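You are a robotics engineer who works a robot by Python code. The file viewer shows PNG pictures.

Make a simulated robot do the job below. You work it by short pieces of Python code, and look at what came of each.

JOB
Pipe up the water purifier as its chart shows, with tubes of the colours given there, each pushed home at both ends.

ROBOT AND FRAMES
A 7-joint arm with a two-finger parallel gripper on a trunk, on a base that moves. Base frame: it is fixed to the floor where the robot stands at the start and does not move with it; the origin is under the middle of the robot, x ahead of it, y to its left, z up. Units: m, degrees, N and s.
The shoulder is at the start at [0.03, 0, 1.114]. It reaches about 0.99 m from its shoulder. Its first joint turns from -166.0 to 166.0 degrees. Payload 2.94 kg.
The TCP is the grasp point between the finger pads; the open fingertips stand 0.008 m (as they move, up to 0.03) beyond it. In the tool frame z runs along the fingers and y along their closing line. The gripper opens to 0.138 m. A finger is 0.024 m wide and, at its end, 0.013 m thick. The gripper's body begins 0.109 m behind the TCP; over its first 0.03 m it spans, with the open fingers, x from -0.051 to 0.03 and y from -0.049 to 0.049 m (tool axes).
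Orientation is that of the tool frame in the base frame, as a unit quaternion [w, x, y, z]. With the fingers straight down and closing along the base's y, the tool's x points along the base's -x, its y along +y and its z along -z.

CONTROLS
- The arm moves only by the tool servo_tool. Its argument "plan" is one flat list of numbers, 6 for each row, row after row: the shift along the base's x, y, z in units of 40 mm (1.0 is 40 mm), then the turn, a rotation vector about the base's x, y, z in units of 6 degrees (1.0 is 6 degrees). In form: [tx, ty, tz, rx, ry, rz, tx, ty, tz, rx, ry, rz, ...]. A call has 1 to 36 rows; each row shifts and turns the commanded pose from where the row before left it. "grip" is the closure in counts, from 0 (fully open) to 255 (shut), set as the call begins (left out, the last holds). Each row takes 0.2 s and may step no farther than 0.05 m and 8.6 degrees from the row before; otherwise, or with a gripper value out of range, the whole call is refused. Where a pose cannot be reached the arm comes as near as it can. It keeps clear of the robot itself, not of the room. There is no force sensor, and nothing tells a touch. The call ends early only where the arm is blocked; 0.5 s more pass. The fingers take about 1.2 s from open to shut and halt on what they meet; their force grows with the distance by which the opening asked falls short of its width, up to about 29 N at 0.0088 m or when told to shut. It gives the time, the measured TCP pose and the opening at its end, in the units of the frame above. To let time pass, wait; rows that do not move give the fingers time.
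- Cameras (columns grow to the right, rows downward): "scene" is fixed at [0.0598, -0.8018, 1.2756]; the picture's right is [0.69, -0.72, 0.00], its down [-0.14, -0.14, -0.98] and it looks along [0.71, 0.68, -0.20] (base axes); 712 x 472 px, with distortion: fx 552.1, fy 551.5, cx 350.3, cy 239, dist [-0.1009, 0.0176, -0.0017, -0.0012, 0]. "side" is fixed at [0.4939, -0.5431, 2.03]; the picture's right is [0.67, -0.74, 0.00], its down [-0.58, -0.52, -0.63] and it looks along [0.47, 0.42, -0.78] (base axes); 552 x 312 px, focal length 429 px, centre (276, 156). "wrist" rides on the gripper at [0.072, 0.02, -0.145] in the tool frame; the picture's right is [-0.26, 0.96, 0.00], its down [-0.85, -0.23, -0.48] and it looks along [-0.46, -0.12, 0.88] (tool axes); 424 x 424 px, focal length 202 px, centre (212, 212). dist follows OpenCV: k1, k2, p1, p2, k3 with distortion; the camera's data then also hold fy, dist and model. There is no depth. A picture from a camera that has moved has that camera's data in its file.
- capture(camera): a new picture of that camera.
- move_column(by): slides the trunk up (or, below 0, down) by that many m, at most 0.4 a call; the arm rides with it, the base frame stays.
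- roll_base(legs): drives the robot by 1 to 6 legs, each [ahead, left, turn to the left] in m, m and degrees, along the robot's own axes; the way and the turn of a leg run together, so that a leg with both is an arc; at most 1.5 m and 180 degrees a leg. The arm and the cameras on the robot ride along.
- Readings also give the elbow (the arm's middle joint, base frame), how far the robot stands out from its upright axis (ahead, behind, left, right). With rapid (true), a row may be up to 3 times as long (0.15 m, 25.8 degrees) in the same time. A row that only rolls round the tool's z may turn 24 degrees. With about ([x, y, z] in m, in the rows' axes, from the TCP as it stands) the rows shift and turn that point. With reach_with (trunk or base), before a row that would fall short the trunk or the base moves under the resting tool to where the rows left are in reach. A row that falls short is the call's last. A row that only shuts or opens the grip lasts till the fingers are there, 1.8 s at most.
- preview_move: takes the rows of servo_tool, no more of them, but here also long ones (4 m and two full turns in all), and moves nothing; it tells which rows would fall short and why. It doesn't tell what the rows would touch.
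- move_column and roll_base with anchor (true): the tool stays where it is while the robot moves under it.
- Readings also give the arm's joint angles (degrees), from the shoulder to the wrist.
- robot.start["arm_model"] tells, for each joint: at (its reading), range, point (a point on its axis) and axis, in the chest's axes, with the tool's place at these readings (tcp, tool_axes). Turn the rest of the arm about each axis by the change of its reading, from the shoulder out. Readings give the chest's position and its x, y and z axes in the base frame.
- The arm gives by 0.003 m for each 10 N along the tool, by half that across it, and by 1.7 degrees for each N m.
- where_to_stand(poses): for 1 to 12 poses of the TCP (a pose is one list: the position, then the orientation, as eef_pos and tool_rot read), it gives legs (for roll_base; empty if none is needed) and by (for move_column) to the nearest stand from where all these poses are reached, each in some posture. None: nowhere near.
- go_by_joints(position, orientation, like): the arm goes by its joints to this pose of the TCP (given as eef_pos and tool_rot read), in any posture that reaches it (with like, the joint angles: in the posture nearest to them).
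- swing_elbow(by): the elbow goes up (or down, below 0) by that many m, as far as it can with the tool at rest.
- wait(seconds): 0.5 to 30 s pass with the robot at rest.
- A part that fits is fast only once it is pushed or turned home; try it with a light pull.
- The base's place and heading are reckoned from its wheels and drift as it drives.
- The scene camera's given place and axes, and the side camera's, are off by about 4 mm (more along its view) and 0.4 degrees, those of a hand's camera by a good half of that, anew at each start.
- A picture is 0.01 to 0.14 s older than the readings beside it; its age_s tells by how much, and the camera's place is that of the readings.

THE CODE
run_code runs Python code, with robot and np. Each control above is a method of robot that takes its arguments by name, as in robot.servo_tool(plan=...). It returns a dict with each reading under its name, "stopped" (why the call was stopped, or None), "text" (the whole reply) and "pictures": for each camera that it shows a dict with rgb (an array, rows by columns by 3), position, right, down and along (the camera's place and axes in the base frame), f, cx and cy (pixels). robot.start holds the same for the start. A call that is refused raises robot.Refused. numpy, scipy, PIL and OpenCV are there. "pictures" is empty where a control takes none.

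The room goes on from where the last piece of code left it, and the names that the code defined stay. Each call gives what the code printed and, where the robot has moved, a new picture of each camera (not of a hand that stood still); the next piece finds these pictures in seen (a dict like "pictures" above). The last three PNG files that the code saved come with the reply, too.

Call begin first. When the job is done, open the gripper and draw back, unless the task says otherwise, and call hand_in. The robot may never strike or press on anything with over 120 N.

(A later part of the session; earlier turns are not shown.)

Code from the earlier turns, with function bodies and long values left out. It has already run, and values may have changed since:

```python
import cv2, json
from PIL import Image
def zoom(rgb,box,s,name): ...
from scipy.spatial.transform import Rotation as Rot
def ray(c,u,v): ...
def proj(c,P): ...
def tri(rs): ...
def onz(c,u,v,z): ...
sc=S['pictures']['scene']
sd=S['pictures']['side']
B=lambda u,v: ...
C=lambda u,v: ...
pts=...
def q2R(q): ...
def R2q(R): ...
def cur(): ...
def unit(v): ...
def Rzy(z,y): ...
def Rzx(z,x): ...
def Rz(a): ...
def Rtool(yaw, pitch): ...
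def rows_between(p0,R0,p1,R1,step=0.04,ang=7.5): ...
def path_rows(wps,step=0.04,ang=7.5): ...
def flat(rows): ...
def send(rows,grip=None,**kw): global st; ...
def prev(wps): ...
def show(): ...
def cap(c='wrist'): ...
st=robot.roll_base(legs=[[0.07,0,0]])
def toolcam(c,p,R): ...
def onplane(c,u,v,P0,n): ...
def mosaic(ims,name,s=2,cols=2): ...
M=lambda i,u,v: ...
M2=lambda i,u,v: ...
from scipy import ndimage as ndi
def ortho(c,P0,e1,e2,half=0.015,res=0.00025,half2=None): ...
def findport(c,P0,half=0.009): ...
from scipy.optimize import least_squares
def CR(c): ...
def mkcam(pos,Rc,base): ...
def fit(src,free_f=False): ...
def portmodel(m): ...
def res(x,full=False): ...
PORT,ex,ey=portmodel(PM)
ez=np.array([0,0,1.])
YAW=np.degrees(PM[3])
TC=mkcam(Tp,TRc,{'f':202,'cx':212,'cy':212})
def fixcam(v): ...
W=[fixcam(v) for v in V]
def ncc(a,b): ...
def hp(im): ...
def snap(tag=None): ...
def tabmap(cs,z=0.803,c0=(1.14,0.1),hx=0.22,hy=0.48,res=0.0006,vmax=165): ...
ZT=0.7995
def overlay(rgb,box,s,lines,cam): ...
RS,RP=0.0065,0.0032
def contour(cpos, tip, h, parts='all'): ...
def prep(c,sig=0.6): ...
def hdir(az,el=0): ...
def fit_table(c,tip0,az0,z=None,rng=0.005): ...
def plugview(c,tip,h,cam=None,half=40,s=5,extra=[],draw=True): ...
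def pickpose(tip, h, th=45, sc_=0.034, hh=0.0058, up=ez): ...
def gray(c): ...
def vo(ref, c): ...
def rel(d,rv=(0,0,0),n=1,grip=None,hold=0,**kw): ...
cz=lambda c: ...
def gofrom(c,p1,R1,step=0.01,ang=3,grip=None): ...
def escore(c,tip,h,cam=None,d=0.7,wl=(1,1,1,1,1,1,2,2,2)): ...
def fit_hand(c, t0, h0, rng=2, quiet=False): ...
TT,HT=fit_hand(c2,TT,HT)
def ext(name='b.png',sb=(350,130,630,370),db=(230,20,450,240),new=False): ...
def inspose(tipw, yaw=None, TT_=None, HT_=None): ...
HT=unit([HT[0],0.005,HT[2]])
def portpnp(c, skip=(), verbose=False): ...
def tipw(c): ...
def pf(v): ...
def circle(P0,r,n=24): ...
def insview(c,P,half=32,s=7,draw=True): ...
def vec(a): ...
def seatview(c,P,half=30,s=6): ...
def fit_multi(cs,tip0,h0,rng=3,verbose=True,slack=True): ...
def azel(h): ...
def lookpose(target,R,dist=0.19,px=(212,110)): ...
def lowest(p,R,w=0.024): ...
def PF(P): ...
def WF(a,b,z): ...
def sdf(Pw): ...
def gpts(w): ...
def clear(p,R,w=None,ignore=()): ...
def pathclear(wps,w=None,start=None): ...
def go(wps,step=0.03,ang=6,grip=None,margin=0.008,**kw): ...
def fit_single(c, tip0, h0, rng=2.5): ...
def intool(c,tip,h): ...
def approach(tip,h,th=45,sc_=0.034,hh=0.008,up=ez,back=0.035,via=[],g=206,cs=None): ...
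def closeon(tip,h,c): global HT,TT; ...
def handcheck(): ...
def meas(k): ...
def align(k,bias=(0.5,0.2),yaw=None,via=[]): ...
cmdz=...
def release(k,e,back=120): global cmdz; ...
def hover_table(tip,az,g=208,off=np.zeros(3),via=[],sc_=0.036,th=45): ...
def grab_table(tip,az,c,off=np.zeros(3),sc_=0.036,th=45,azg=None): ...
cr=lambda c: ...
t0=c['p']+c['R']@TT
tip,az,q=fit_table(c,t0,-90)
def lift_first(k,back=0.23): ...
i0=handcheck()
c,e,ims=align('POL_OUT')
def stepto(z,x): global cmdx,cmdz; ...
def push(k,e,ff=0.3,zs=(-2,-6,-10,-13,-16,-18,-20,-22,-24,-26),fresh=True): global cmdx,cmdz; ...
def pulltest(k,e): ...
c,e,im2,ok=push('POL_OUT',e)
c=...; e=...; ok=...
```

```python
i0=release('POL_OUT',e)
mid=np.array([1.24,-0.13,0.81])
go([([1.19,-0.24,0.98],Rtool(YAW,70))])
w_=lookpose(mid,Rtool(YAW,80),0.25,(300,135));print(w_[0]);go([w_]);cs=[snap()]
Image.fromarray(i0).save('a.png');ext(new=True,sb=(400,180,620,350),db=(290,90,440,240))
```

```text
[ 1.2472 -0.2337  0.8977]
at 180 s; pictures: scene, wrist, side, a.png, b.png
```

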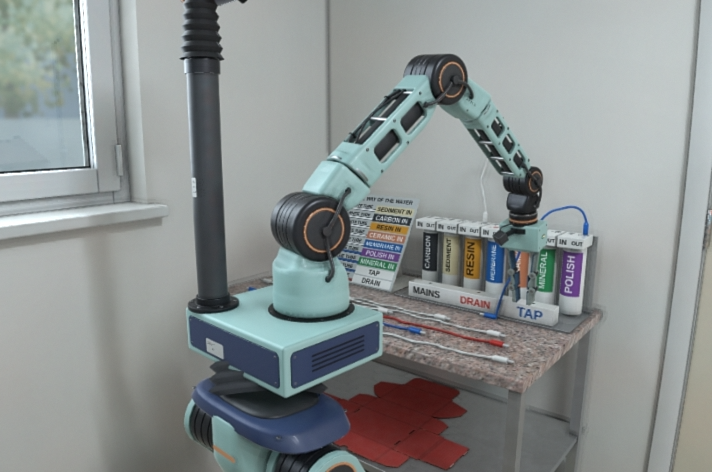

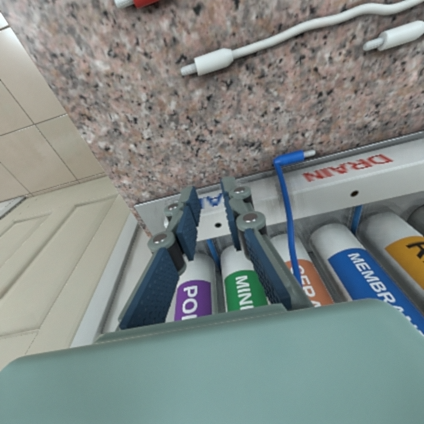

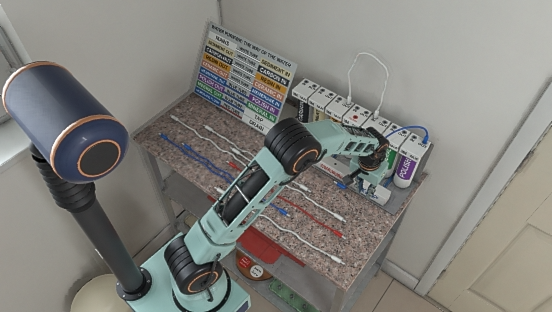

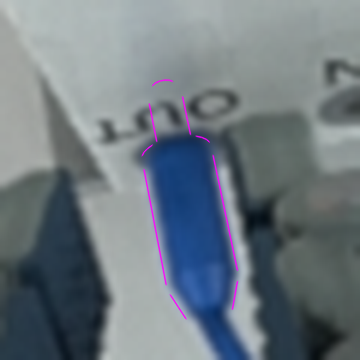

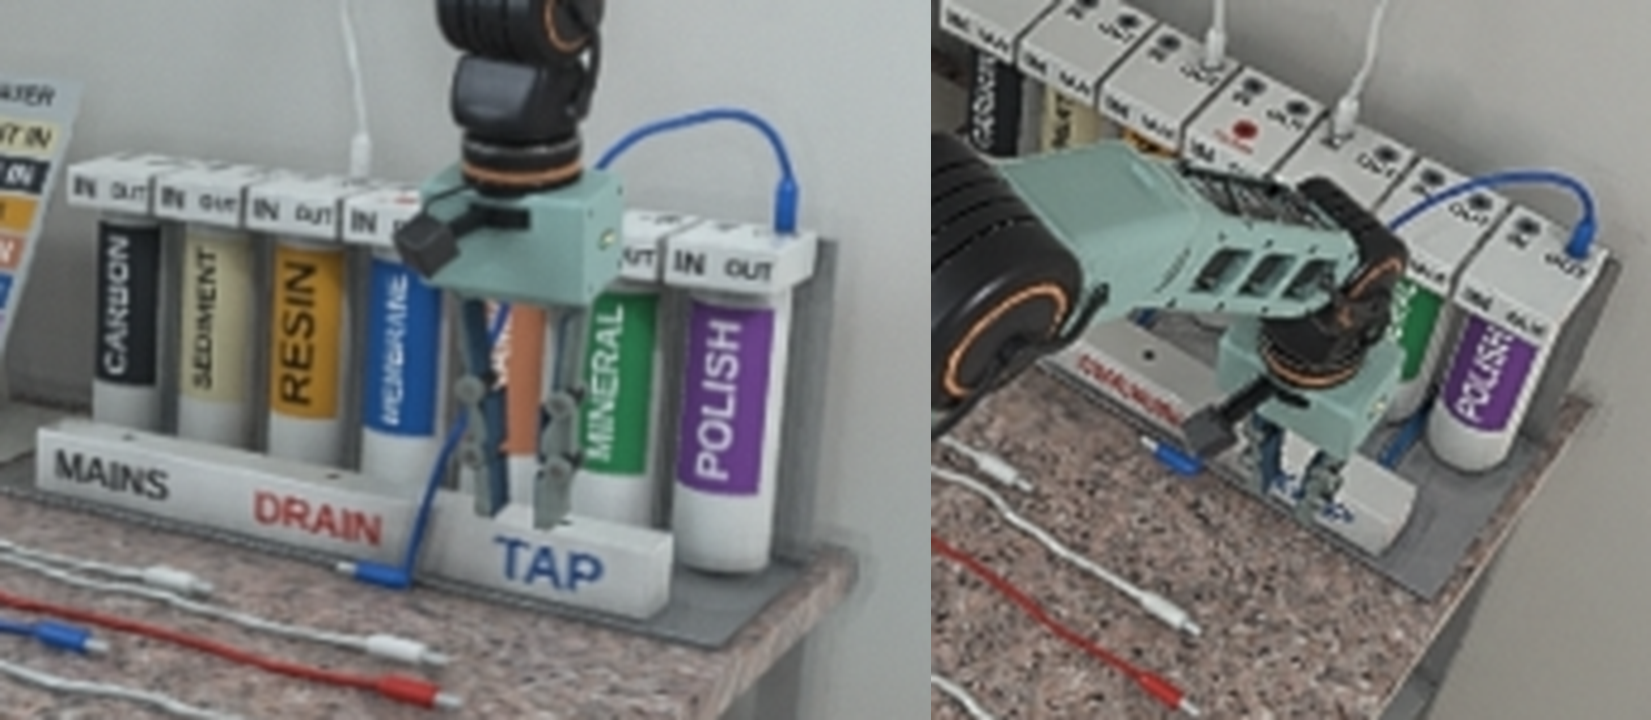

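```python
w_=lookpose(mid,Rtool(YAW,70),0.27,(130,150));print(w_[0])
go([([1.19,-0.22,0.92],Rtool(YAW,75)),([1.19,w_[0][1],0.92],w_[1]),w_]);cs.append(snap())
def colmap(c,col):
    a=c['rgb'].astype(float);R_,G_,B_=a[...,0],a[...,1],a[...,2]
    if col=='b':m=(B_-R_-25)/30
    elif col=='r':m=(R_-G_-45)/30
    return ndi.gaussian_filter(np.clip(m,0,1),1.2)
def tubeat(cs,col,z,c0,rng=0.04):
    g=np.arange(-rng,rng,0.001);A_,B_=np.meshgrid(g,g);P=np.stack([c0[0]+A_,c0[1]+B_,np.full_like(A_,z)],-1).reshape(-1,3);s_=1
    for c in cs:
        uv=proj(c,P);s_=s_*ndi.map_coordinates(colmap(c,col),[uv[:,1],uv[:,0]],order=1)
    m=s_>0.8*s_.max();return P[m].mean(0),s_.max(),P[m].std(0)[:2]
c0=[1.265,-0.165]
for z in np.arange(0.82,0.92,0.015):
    P_,s_,sd_=tubeat(cs,'b',z,c0,0.02);c0=P_[:2];print(P_,PF(P_)[0],round(s_,2),sd_)
mosaic([c['rgb'][80:330] for c in cs],'a.png',2,2)
```

```text
[ 1.2444 -0.0433  0.9237]
[ 1.2633 -0.1507  0.82  ] [-0.1664 -0.0626  0.82  ] 1.0 [0.0059 0.0041]
[ 1.2573 -0.1443  0.835 ] [-0.1721 -0.0559  0.835 ] 0.99 [0.0108 0.0076]
[ 1.2763 -0.1588  0.85  ] [-0.154  -0.0715  0.85  ] 0.54 [0.     0.0005]
[ 1.2853 -0.1625  0.865 ] [-0.1451 -0.0758  0.865 ] 0.95 [0.0016 0.0009]
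[ 1.2912 -0.1654  0.88  ] [-0.1395 -0.0789  0.88  ] 0.97 [0.0021 0.001 ]
[ 1.2978 -0.1693  0.895 ] [-0.1332 -0.0832  0.895 ] 0.99 [0.003  0.0013]
[ 1.3056 -0.1722  0.91  ] [-0.1255 -0.0866  0.91  ] 0.97 [0.002  0.0008]
at 182 s; pictures: scene, wrist, side, a.png
```

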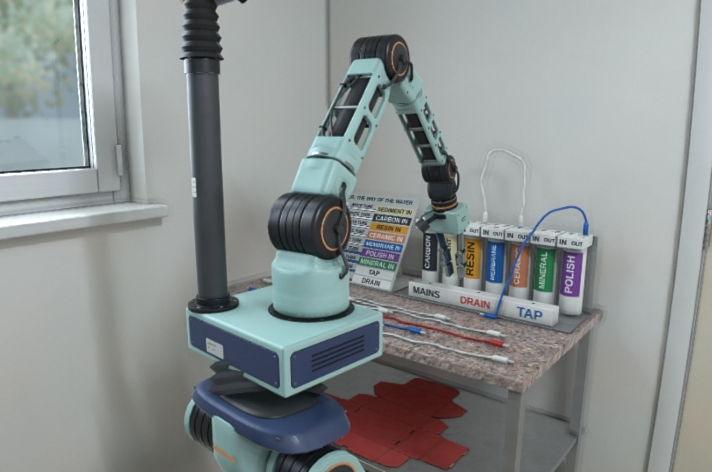

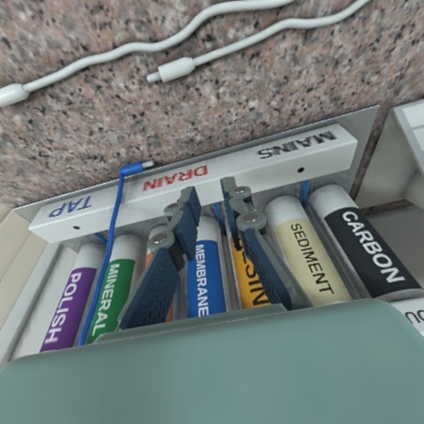

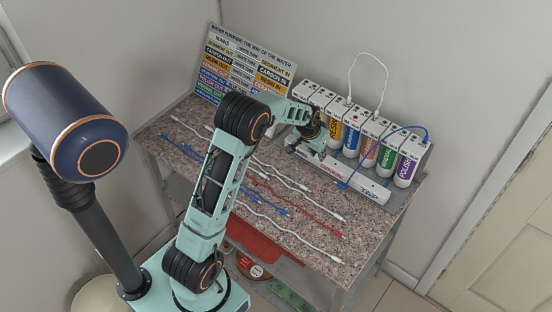

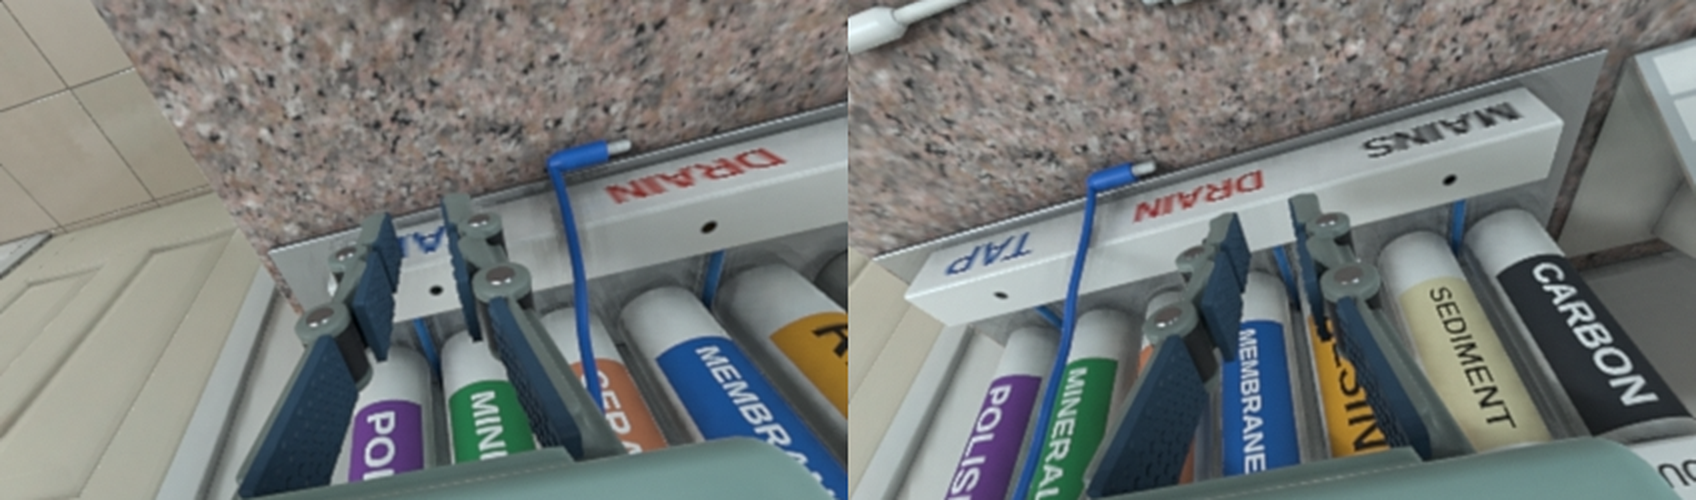

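```python
Pt=np.array([1.2912,-0.1654,0.88]);dn=unit([-0.38,0.2,-0.9])
zt=unit(ex*np.cos(np.radians(42))-ez*np.sin(np.radians(42)));Rt=Rzx(zt,dn);pt=Pt-Rt[:,2]*0.019
print(clear(pt,Rt,0.03),Rt[:,1])
go([([1.2,-0.1,0.93],Rtool(YAW,60)),(pt-zt*0.05,Rt)],grip=200)
c=snap();i0=overlay(c['rgb'],(150,130,280,260),3,[([Pt],(255,0,255))],c)
go([(pt,Rt)],step=0.012,margin=0.005)
rel([0,0,0],grip=248,hold=1);print(st['gripper_width'])
c=snap();i1=overlay(c['rgb'],(150,130,280,260),3,[([Pt],(255,0,255))],c)
rel(vec([-35,15,55]),n=8)
c=snap();mosaic([i0,i1],'a.png',1,2);ext(new=True,sb=(400,180,620,350),db=(290,90,440,240))
```

```text
(0.008563489237724209, 'bar', 17) [0.1001 0.9794 0.1754]
0.0059
at 190 s; pictures: scene, wrist, side, a.png, b.png
```

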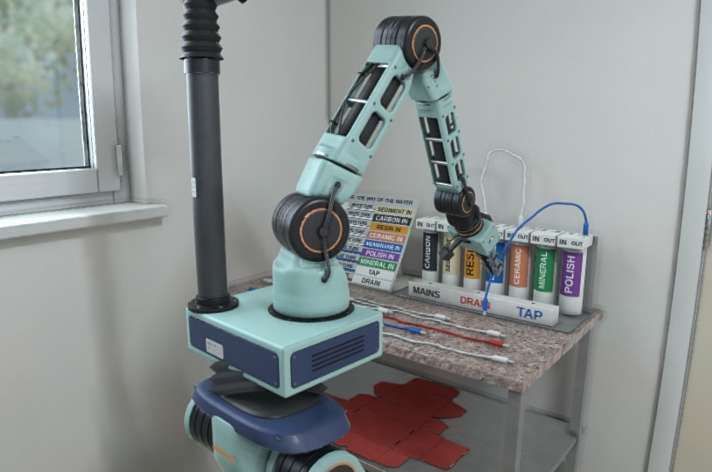

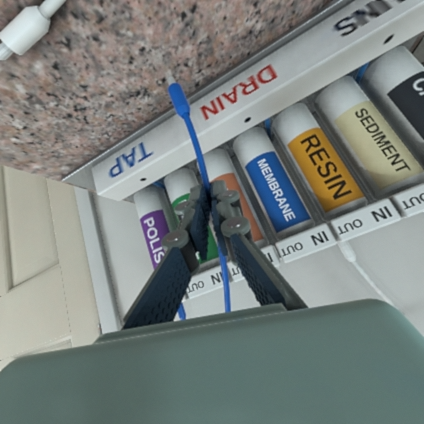

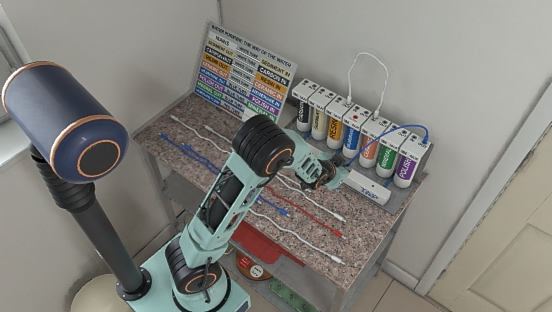

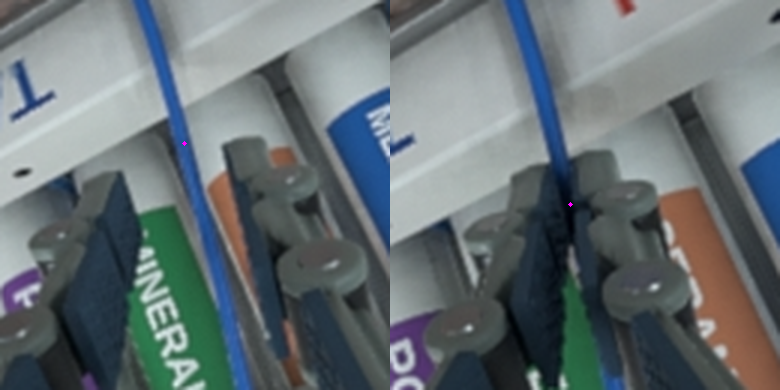

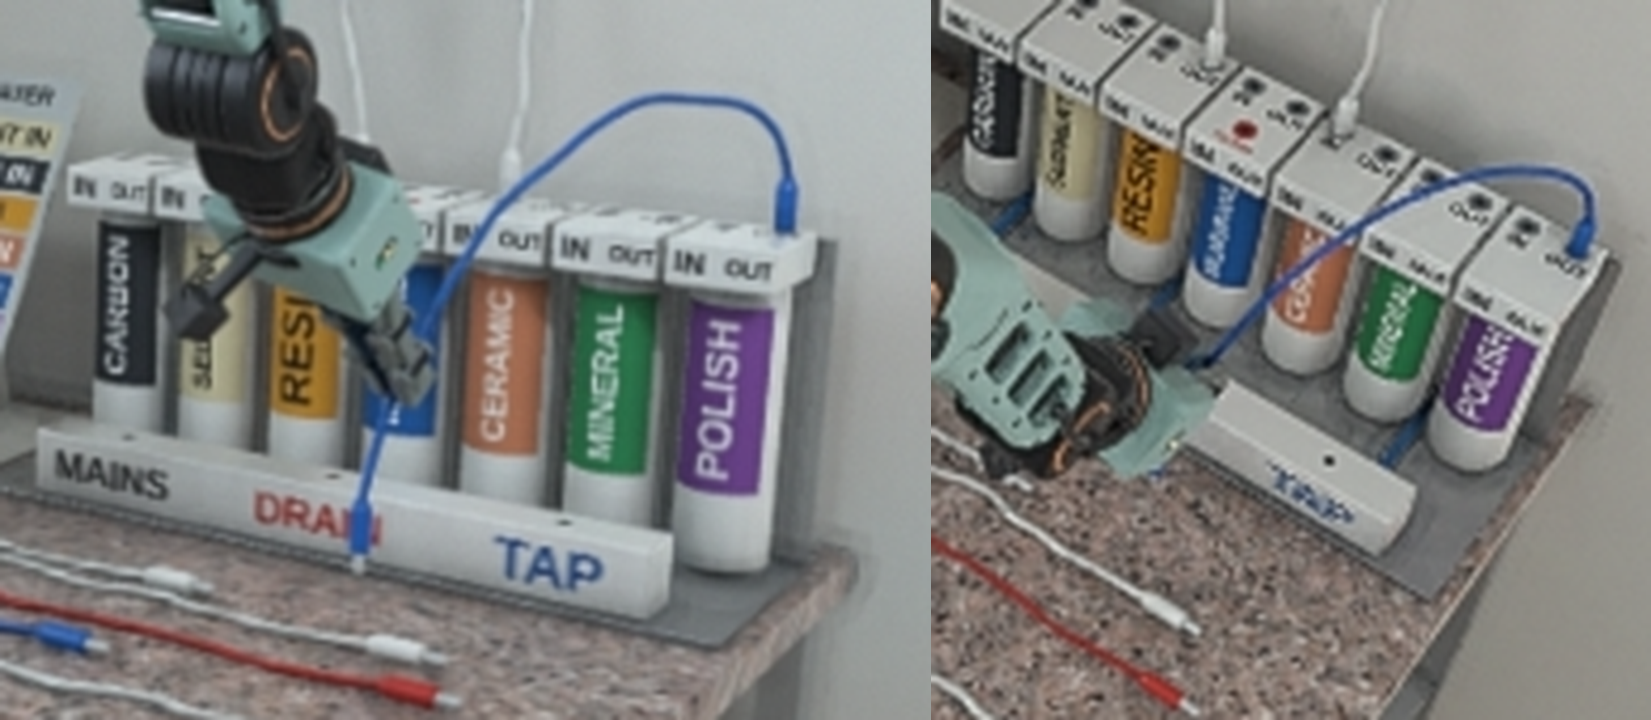

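```python
def refit(c,obs):
    X=np.array([o[0] for o in obs]);U=np.array([o[1] for o in obs])
    def mk(x):return mkcam(np.array(c['position'])+x[:3],Rot.from_rotvec(x[3:]).as_matrix()@CR(c),{k:v for k,v in c.items() if k!='rgb'})
    s_=least_squares(lambda x:np.r_[(proj(mk(x),X)-U).ravel()/0.5,x[:3]/0.012,x[3:]/0.01],np.zeros(6),x_scale=1e-3,loss='soft_l1')
    print(s_.x,np.abs(s_.fun[:-6]).mean()*0.5);return mk(s_.x)
known={'mains':PORT['MAINS'],'drain':PORT['DRAIN'],'tap':PORT['TAP'],'flush':PORT['FLUSH']}
def mp(u,v):return np.array([1.14+0.22-v*0.0006,0.58-u*0.0006,0.806])
known.update({'w_front_R':mp(1462,545),'w_front_L':mp(715,647),'red R':mp(1380,419),'red L':mp(628,468),'blue L':mp(140,599)})
SC=refit(sc,[(P_,B(*pts[k][0])) for k,P_ in known.items()]);SD=refit(sd,[(P_,C(*pts[k][1])) for k,P_ in known.items()])
tp,e_=tri([ray(c,169.5,75),ray(SC,400+358/4.235-.5,180+571/4.235-.5)]);bp,e2=tri([ray(c,186,117),ray(SC,400+362/4.235-.5,180+495/4.235-.5)])
print(PF(tp),e_,PF(bp),e2,azel(unit(tp-bp)),np.linalg.norm(tp-bp),PF(PORT['POL_OUT']))
```

```text
[-0.0011  0.0016 -0.0138  0.0043 -0.0047 -0.0054] 0.2247011478913979
[-0.0207 -0.002  -0.0054 -0.001  -0.0051 -0.0044] 0.30079908162969105
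[[-0.1956 -0.0529  0.8174]] [np.float64(0.0012058080701099272), np.float64(0.0012058080701098993)] [[-0.1939 -0.0533  0.8646]] [np.float64(0.00025907561679244134), np.float64(0.00025907561679212)] (np.float64(170.1399948762237), np.float64(-87.90159228554617)) 0.04721474840136921 [[-0.     -0.2273  1.0154]]
at 190 s; pictures: none, as the robot has not moved
```

```python
rel(vec([-25,0,0]),n=4,hold=4)
rel(vec([0,0,-20]),n=6)
rel(vec([22,-17,-9]),n=6)
i0=snap()['rgb'][30:280,90:340]
rel([0,0,0],grip=200,hold=2)
i1=snap()['rgb'][30:280,90:340]
rel(-cur()[1][:,2]*0.05,n=5)
cs=[snap()]
mosaic([i0,i1,cs[0]['rgb'][30:280,90:340]],'a.png',2,3);ext(new=True,sb=(400,180,620,350),db=(290,90,440,240))
```

```text
at 198 s; pictures: scene, wrist, side, a.png, b.png
```

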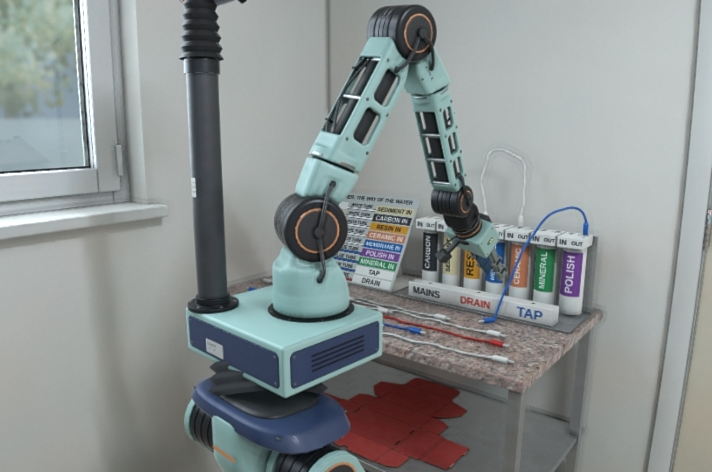

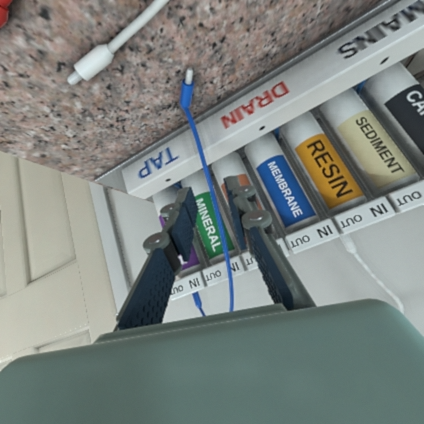

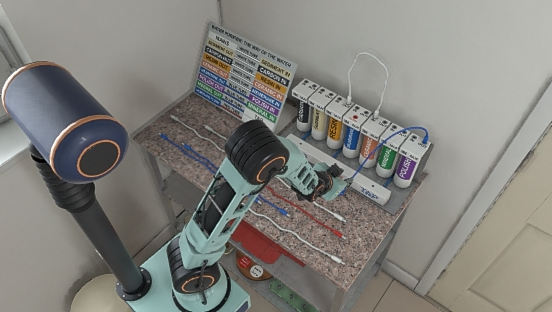

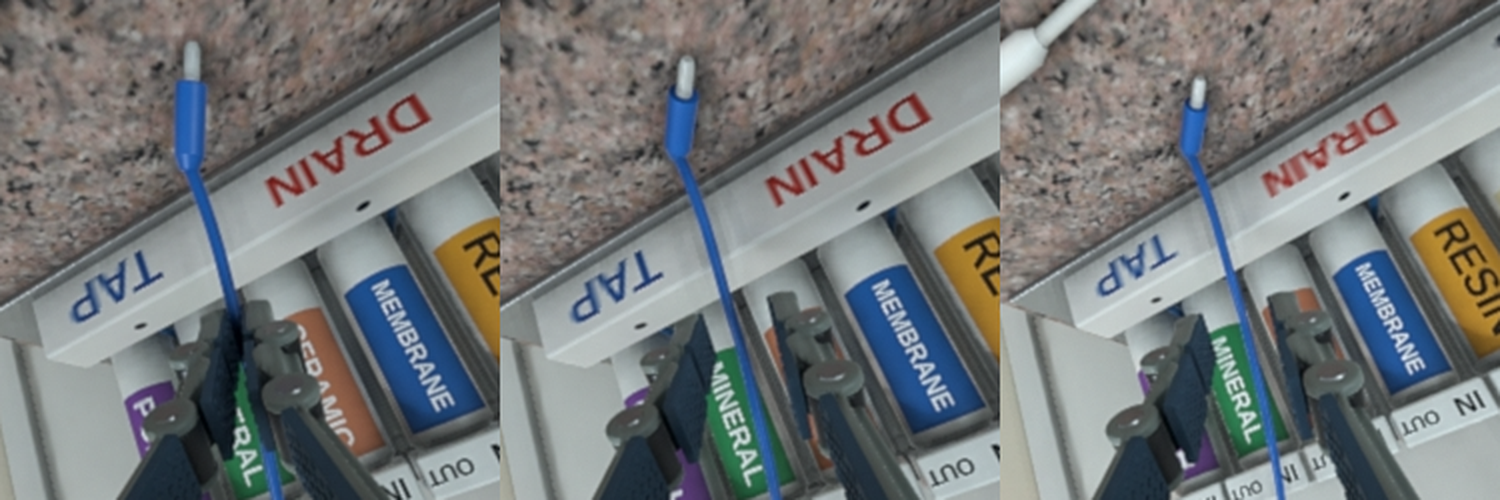

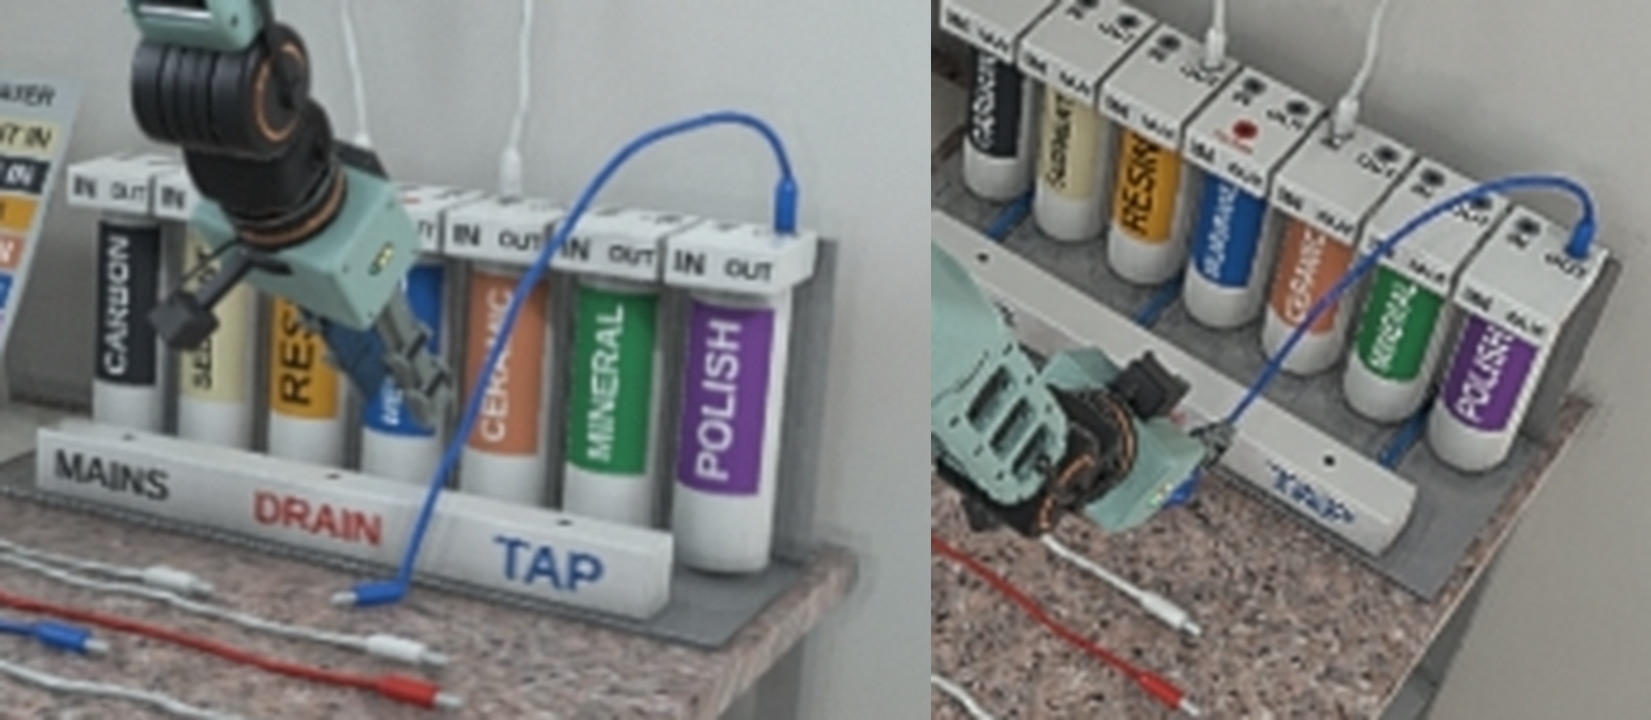

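```python
t0=onz(cs[0],189.5,68,ZT+RS);b0=onz(cs[0],185.5,108,ZT+RS);print(t0,b0,azel(unit(t0-b0)),np.linalg.norm(t0-b0))
az=azel(unit(t0-b0))[0]
pp,Rp=pickpose(t0,hdir(az),0,0.04,0.006)
go([(pp+hdir(az)*0.05+[0,0,0.07],Rp),(pp+hdir(az)*0.02+[0,0,0.03],Rp)],grip=200);show()
c=snap();cs.append(c);tip,az,q=fit_table(c,t0,az);print(tip,az,q,PF(tip))
t2,h2=fit_multi(cs,tip,hdir(az),rng=1.5)
Image.fromarray(plugview(c,tip,hdir(az))).save('a.png')
c0=b0[:2]+[0.02,-0.01]
for z in np.arange(0.865,0.98,0.015):
    P_,s_,sd_=tubeat([cs[0],dict(SC,rgb=cap('scene')['rgb'])],'b',z,c0,0.02);c0=P_[:2]+[0.005,-0.003];print(P_,'s',(tip-P_)@hdir(az),'lat',(P_-tip)@hdir(az+90),round(s_,2))
```

```text
[ 1.2105 -0.1407  0.806 ] [ 1.2529 -0.1644  0.806 ] (np.float64(150.79374696540177), np.float64(0.0)) 0.04854365558003042
t 200.8 pos [1.218, -0.1444, 0.8615] q [-0.002, 0.25, 0.968, -0.002] w 0.029 J [0.7, 43.8, -2.3, 89.7, 2.0, 46.8, 24.8] elbow [0.9429, -0.1227, 1.3502]
[ 1.2112 -0.1415  0.806 ] 148.24775009167024 6.627921957610207 [[-0.2179 -0.0504  0.806 ]]
multi [ 1.211  -0.1415  0.8083] [-0.8544  0.5154  0.0658] az 148.9 el 3.8 [np.float64(7.61), np.float64(6.57)]
[ 1.2707 -0.1712  0.865 ] s 0.0661886298998759 lat -0.006076975924067581 0.75
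[ 1.2788 -0.1738  0.88  ] s 0.07446347751812743 lat -0.008102025164189008 0.83
[ 1.2864 -0.1771  0.895 ] s 0.08265302097130292 lat -0.009270905429930263 0.72
[ 1.292  -0.1808  0.91  ] s 0.08932517367224754 lat -0.009051612177596001 0.6
[ 1.2972 -0.1842  0.925 ] s 0.09559873626860992 lat -0.008929354063817776 0.5
[ 1.3025 -0.1872  0.94  ] s 0.1016052010065347 lat -0.00922081974023672 0.4
[ 1.3069 -0.1902  0.955 ] s 0.10694528279941458 lat -0.008895355146934085 0.38
[ 1.312  -0.1933  0.97  ] s 0.11289293747971337 lat -0.009023662713745273 0.33
at 201 s; pictures: scene, wrist, side, a.png
```

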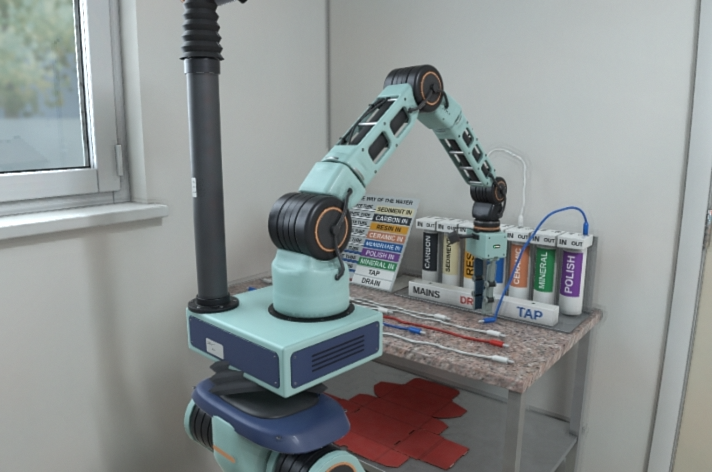

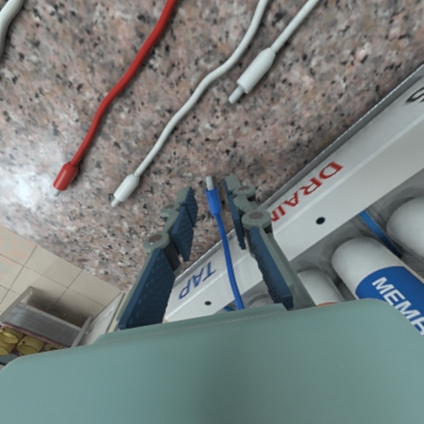

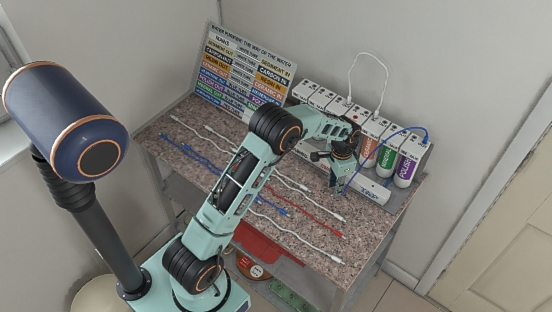

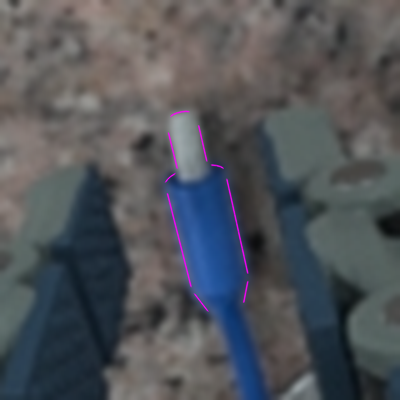

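```python
mid=tip-hdir(az)*0.025
w1=lookpose(mid,Rtool(50,62),0.215,(212,135));print(w1[0],clear(*w1))
go([(cur()[0]+[-0.03,0,0.02],cur()[1]),(w1[0]+[-0.02,-0.02,0.02],w1[1]),w1]);cs.append(snap())
tip,h=fit_multi(cs,tip,hdir(az),rng=1.5)
mosaic([plugview(c,tip,h,half=32) for c in cs],'a.png',1,3)
```

```text
[ 1.2462 -0.1594  0.8879] (0.013690699517096942, 'bar', 17)
multi [ 1.2108 -0.1416  0.8082] [-0.8605  0.5083  0.0345] az 149.4 el 2.0 [np.float64(7.55), np.float64(6.56), np.float64(7.15)]
at 205 s; pictures: scene, wrist, side, a.png
```

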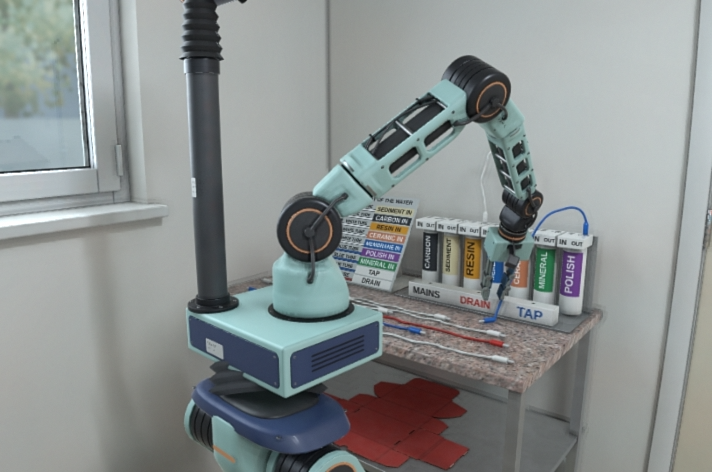

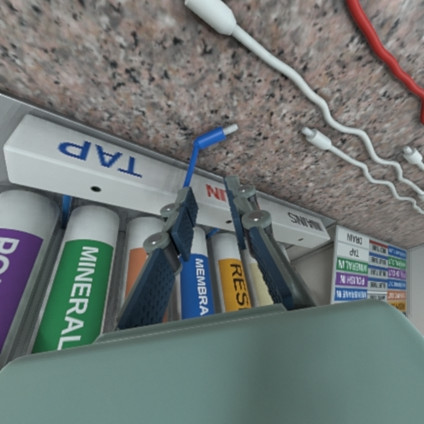

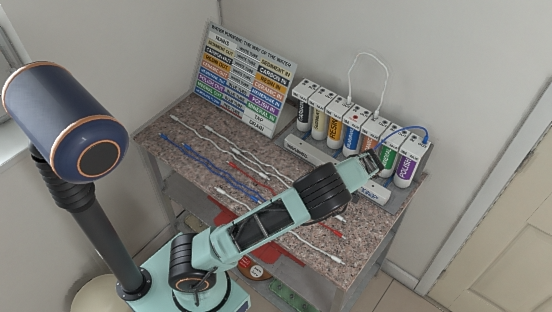

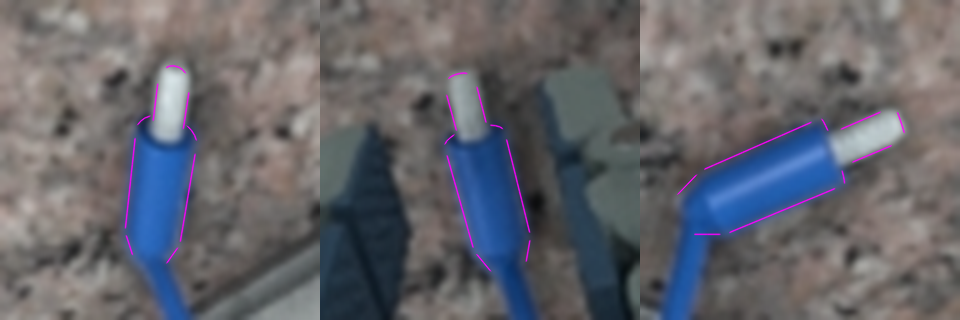

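```python
az=149;tip=np.array([1.211,-0.1415,ZT+RS]);h=hdir(az)
pp,Rp=pickpose(tip,h,15,0.040,0.006);print(clear(pp,Rp,0.027,ignore=['table']),pp)
go([(w1[0]+[-0.035,-0.02,0.02],w1[1]),(pp+h*0.06+[0,0,0.04],Rp),(pp+h*0.025+[0,0,0.012],Rp)],grip=204,step=0.02,ang=5)
c=snap();tip,az,q=fit_table(c,tip,az);print(tip,az,q);ims=[plugview(c,tip,hdir(az),half=36)]
pp,Rp=pickpose(tip,hdir(az),15,0.040,0.006)
gofrom(c,pp+[0,0,0.004],Rp,step=0.005)
c=snap();tip,az,q=fit_table(c,tip,az);print(tip,az,q,intool(c,tip,hdir(az)),cz(c)[2]-ZT);ims+=[plugview(c,tip,hdir(az),half=36)]
mosaic(ims,'a.png',1,2);ext(new=True,sb=(400,180,620,350),db=(290,90,440,240))
```

```text
(0.004851598822777737, 'bar', 65) [ 1.242  -0.1601  0.8321]
[ 1.2123 -0.1431  0.806 ] 152.83764164983717 6.484712655934653
[ 1.2142 -0.1448  0.806 ] 154.59837716933205 6.780030517374887 (array([ 0.0252, -0.0007,  0.0384]), array([ 0.9655, -0.0337,  0.2582])) 0.004960019422691642
at 212 s; pictures: scene, wrist, side, a.png, b.png
```

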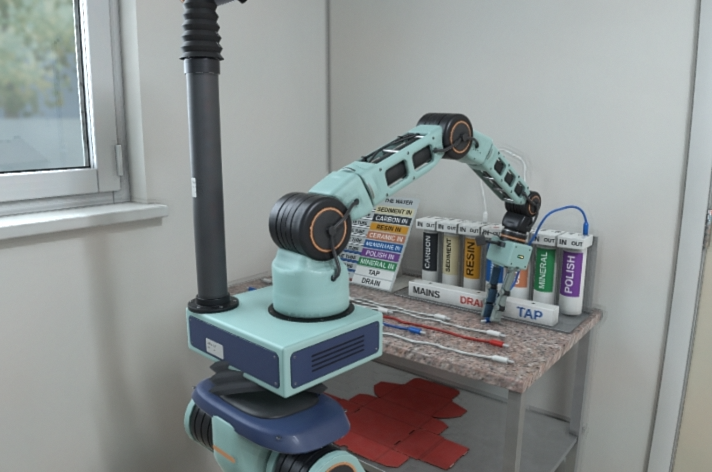

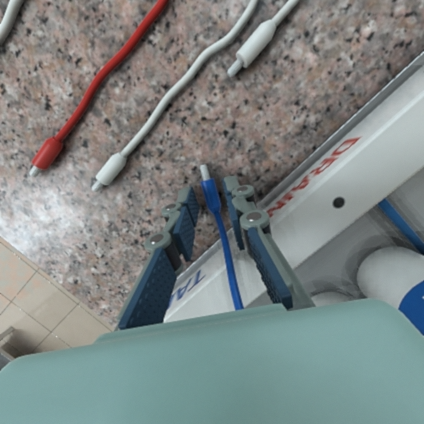

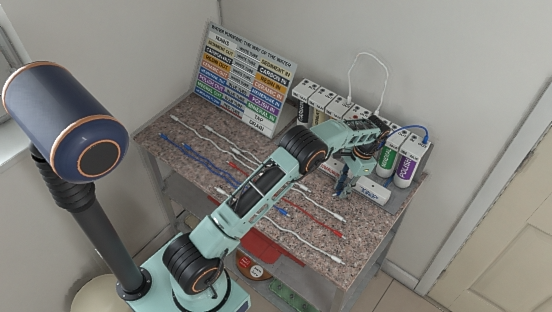

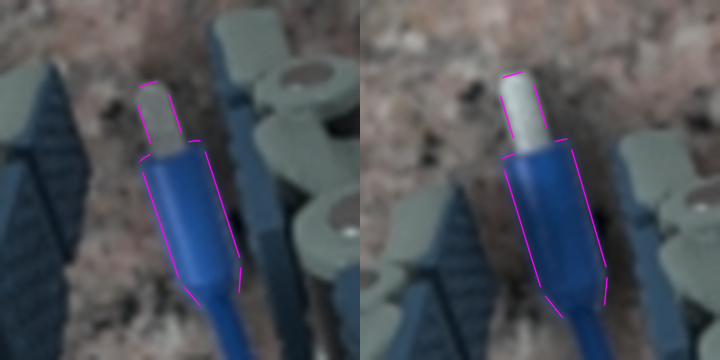

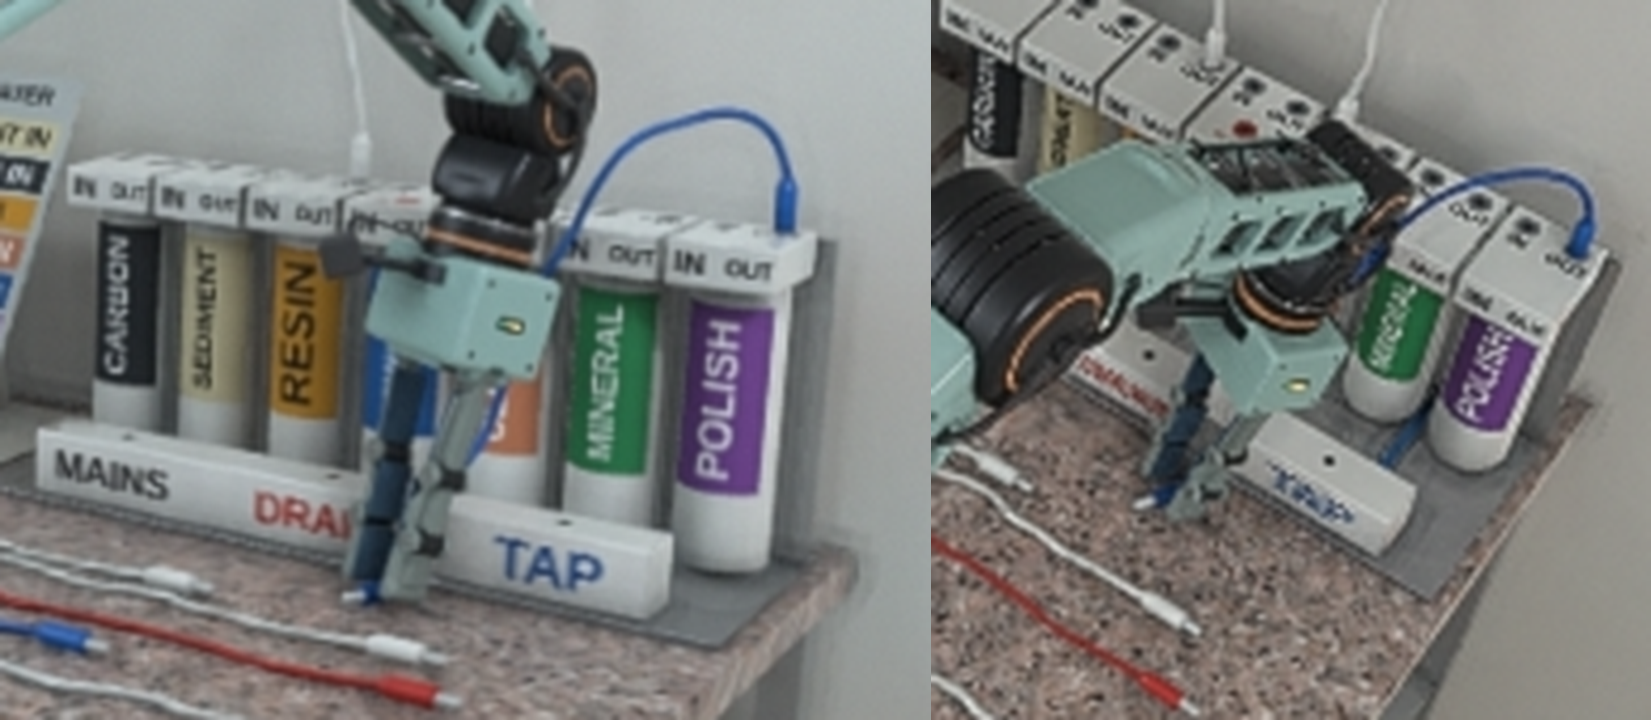

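```python
pp,Rp=pickpose(tip,hdir(az),15,0.040,0.0062);print(clear(pp,Rp,ignore=['table']))
gofrom(c,pp,Rp,step=0.004)
c=snap();tip,az,q=fit_table(c,tip,az,rng=0.00125);print('down',intool(c,tip,hdir(az)),'corner',cz(c)[2]-ZT)
def closeon(tip,h,c):
    global TT,HT
    t1,h1=intool(c,tip,h);t1[1]=0.0002+h1[1]*0.025
    rel([0,0,0],grip=255,hold=1);c1=snap();print('width',st['gripper_width'])
    TT,HT=fit_hand(c1,t1,h1);HT=unit([HT[0],np.clip((TT[1]-0.0002)/0.035,-0.06,0.06)*0.6+0.2*HT[1],HT[2]]);print(TT,HT)
    return plugview(c1,TT,HT,TC,half=36)
ims=[plugview(c,tip,hdir(az),half=36),closeon(tip,hdir(az),c)]
rel([0,0,0.03]-0.012*ex,n=4);ims.append(handcheck())
mosaic(ims,'a.png',1,3)
P=PORT['MIN_IN']
p,R=cur()
wps=[(p+[-0.02,0,0.05],Rtool(-15,85)),([1.22,-0.18,1.0],Rtool(0,50)),inspose(P+[0,0,0.06]-ex*0.14),inspose(P+[0,0,0.06]),inspose(P+[0,0,0.005])]
print(prev(wps),pathclear(wps),clear(*inspose(P+[0,0,-0.0145])))
```

```text
(0.002223144116058482, 'bar', 65)
down (array([ 0.0277, -0.0001,  0.0338]), array([ 0.9657, -0.0036,  0.2596])) corner -9.994494774545615e-05
width 0.0125
hand fit [ 0.4585 -0.2838 -0.4469] 7.6935357754256914
[ 0.0281 -0.0002  0.034 ] [ 0.9657 -0.0099  0.2596]
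hand fit [-0.0469 -0.2369 -0.3998] 6.518535167174354
width 0.0125
every row is in reach (0.021342790083156205, 'heads', 17) (0.0018427900831563537, 'heads', 17)
at 215 s; pictures: scene, wrist, side, a.png
```

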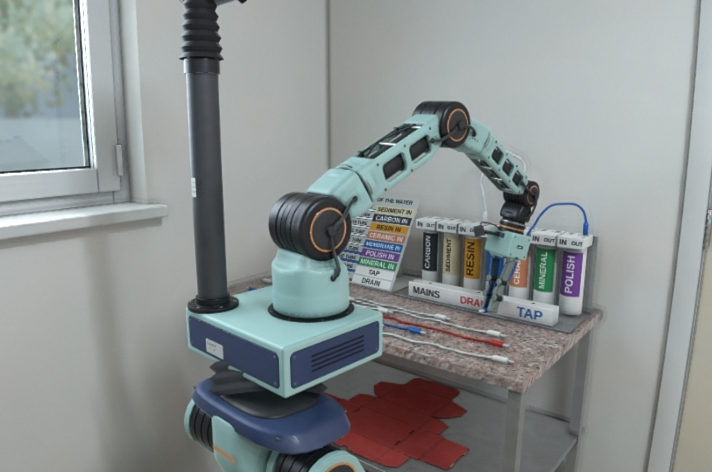

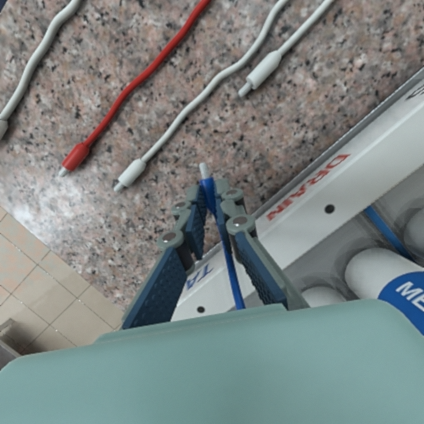

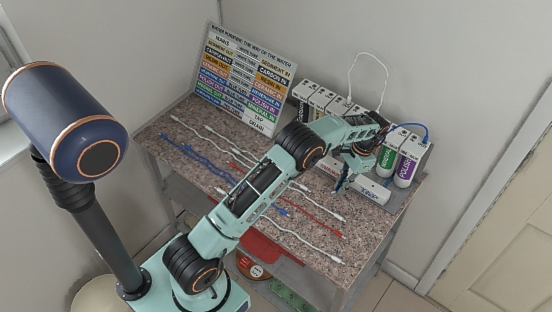

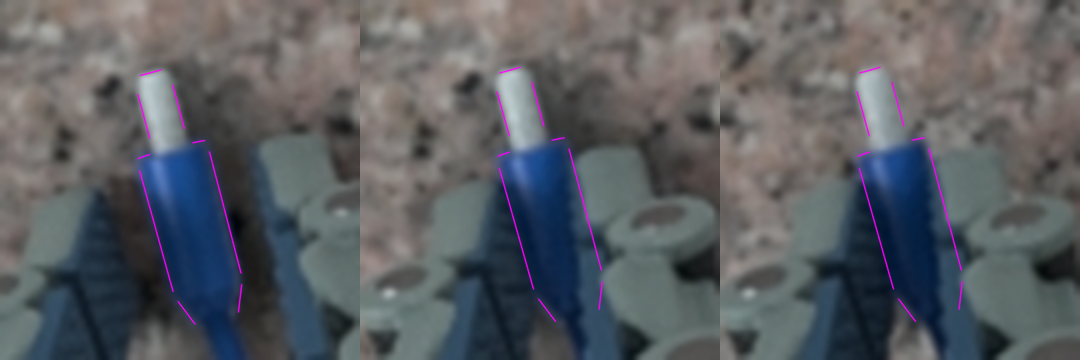

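```python
FILLED0=[]
refs=[portpnp(W[i],verbose=True) for i in(4,5,6)]
ZL=1.0154-0.016
def fpatch(c,b,a,hw=0.03,hh=0.011,res=0.0003):
    im,P=ortho(c,WF(a,b,ZL),-ey,-ez,hw,res,hh);return im,P
for (i,j,b) in[(0,1,0.07),(1,2,-0.07),(0,1,0.0)]:
    As=np.arange(-0.07,-0.058,0.0002)
    sc_=[ncc(hp(fpatch(refs[i],b,a)[0]),hp(fpatch(refs[j],b,a)[0])) for a in As];print(As[np.argmax(sc_)],max(sc_))
go(wps[:4],step=0.02,ang=4);show()
c=snap();fit_hand(c,TT,HT)
mosaic([fpatch(refs[1],0,-0.065,0.12,0.018)[0],fpatch(c,-0.12,-0.065,0.12,0.018)[0]],'a.png',1,1)
```

```text
pnp 11 [ 0.0404 -0.262   0.2327] res 0.04385777526104562
pnp 12 [ 0.3361 -0.186  -0.5191] res 0.025661701903203493
pnp 9 [-0.0966 -0.6294  0.067 ] res 0.0333297098173162
-0.06379999999999983 0.980622452865008
-0.06379999999999983 0.9789723345735138
-0.06379999999999983 0.7967998865449304
t 221.7 pos [1.4089, -0.203, 1.1121] q [0.609, -0.02, 0.793, 0.022] w 0.0125 J [40.6, 36.8, 38.1, 103.6, -12.6, -26.2, -12.2] elbow [0.8653, -0.2545, 1.3871]
hand fit [-0.1443  0.1881 -0.0369] 6.900278430725123
at 222 s; pictures: scene, wrist, side, a.png
```

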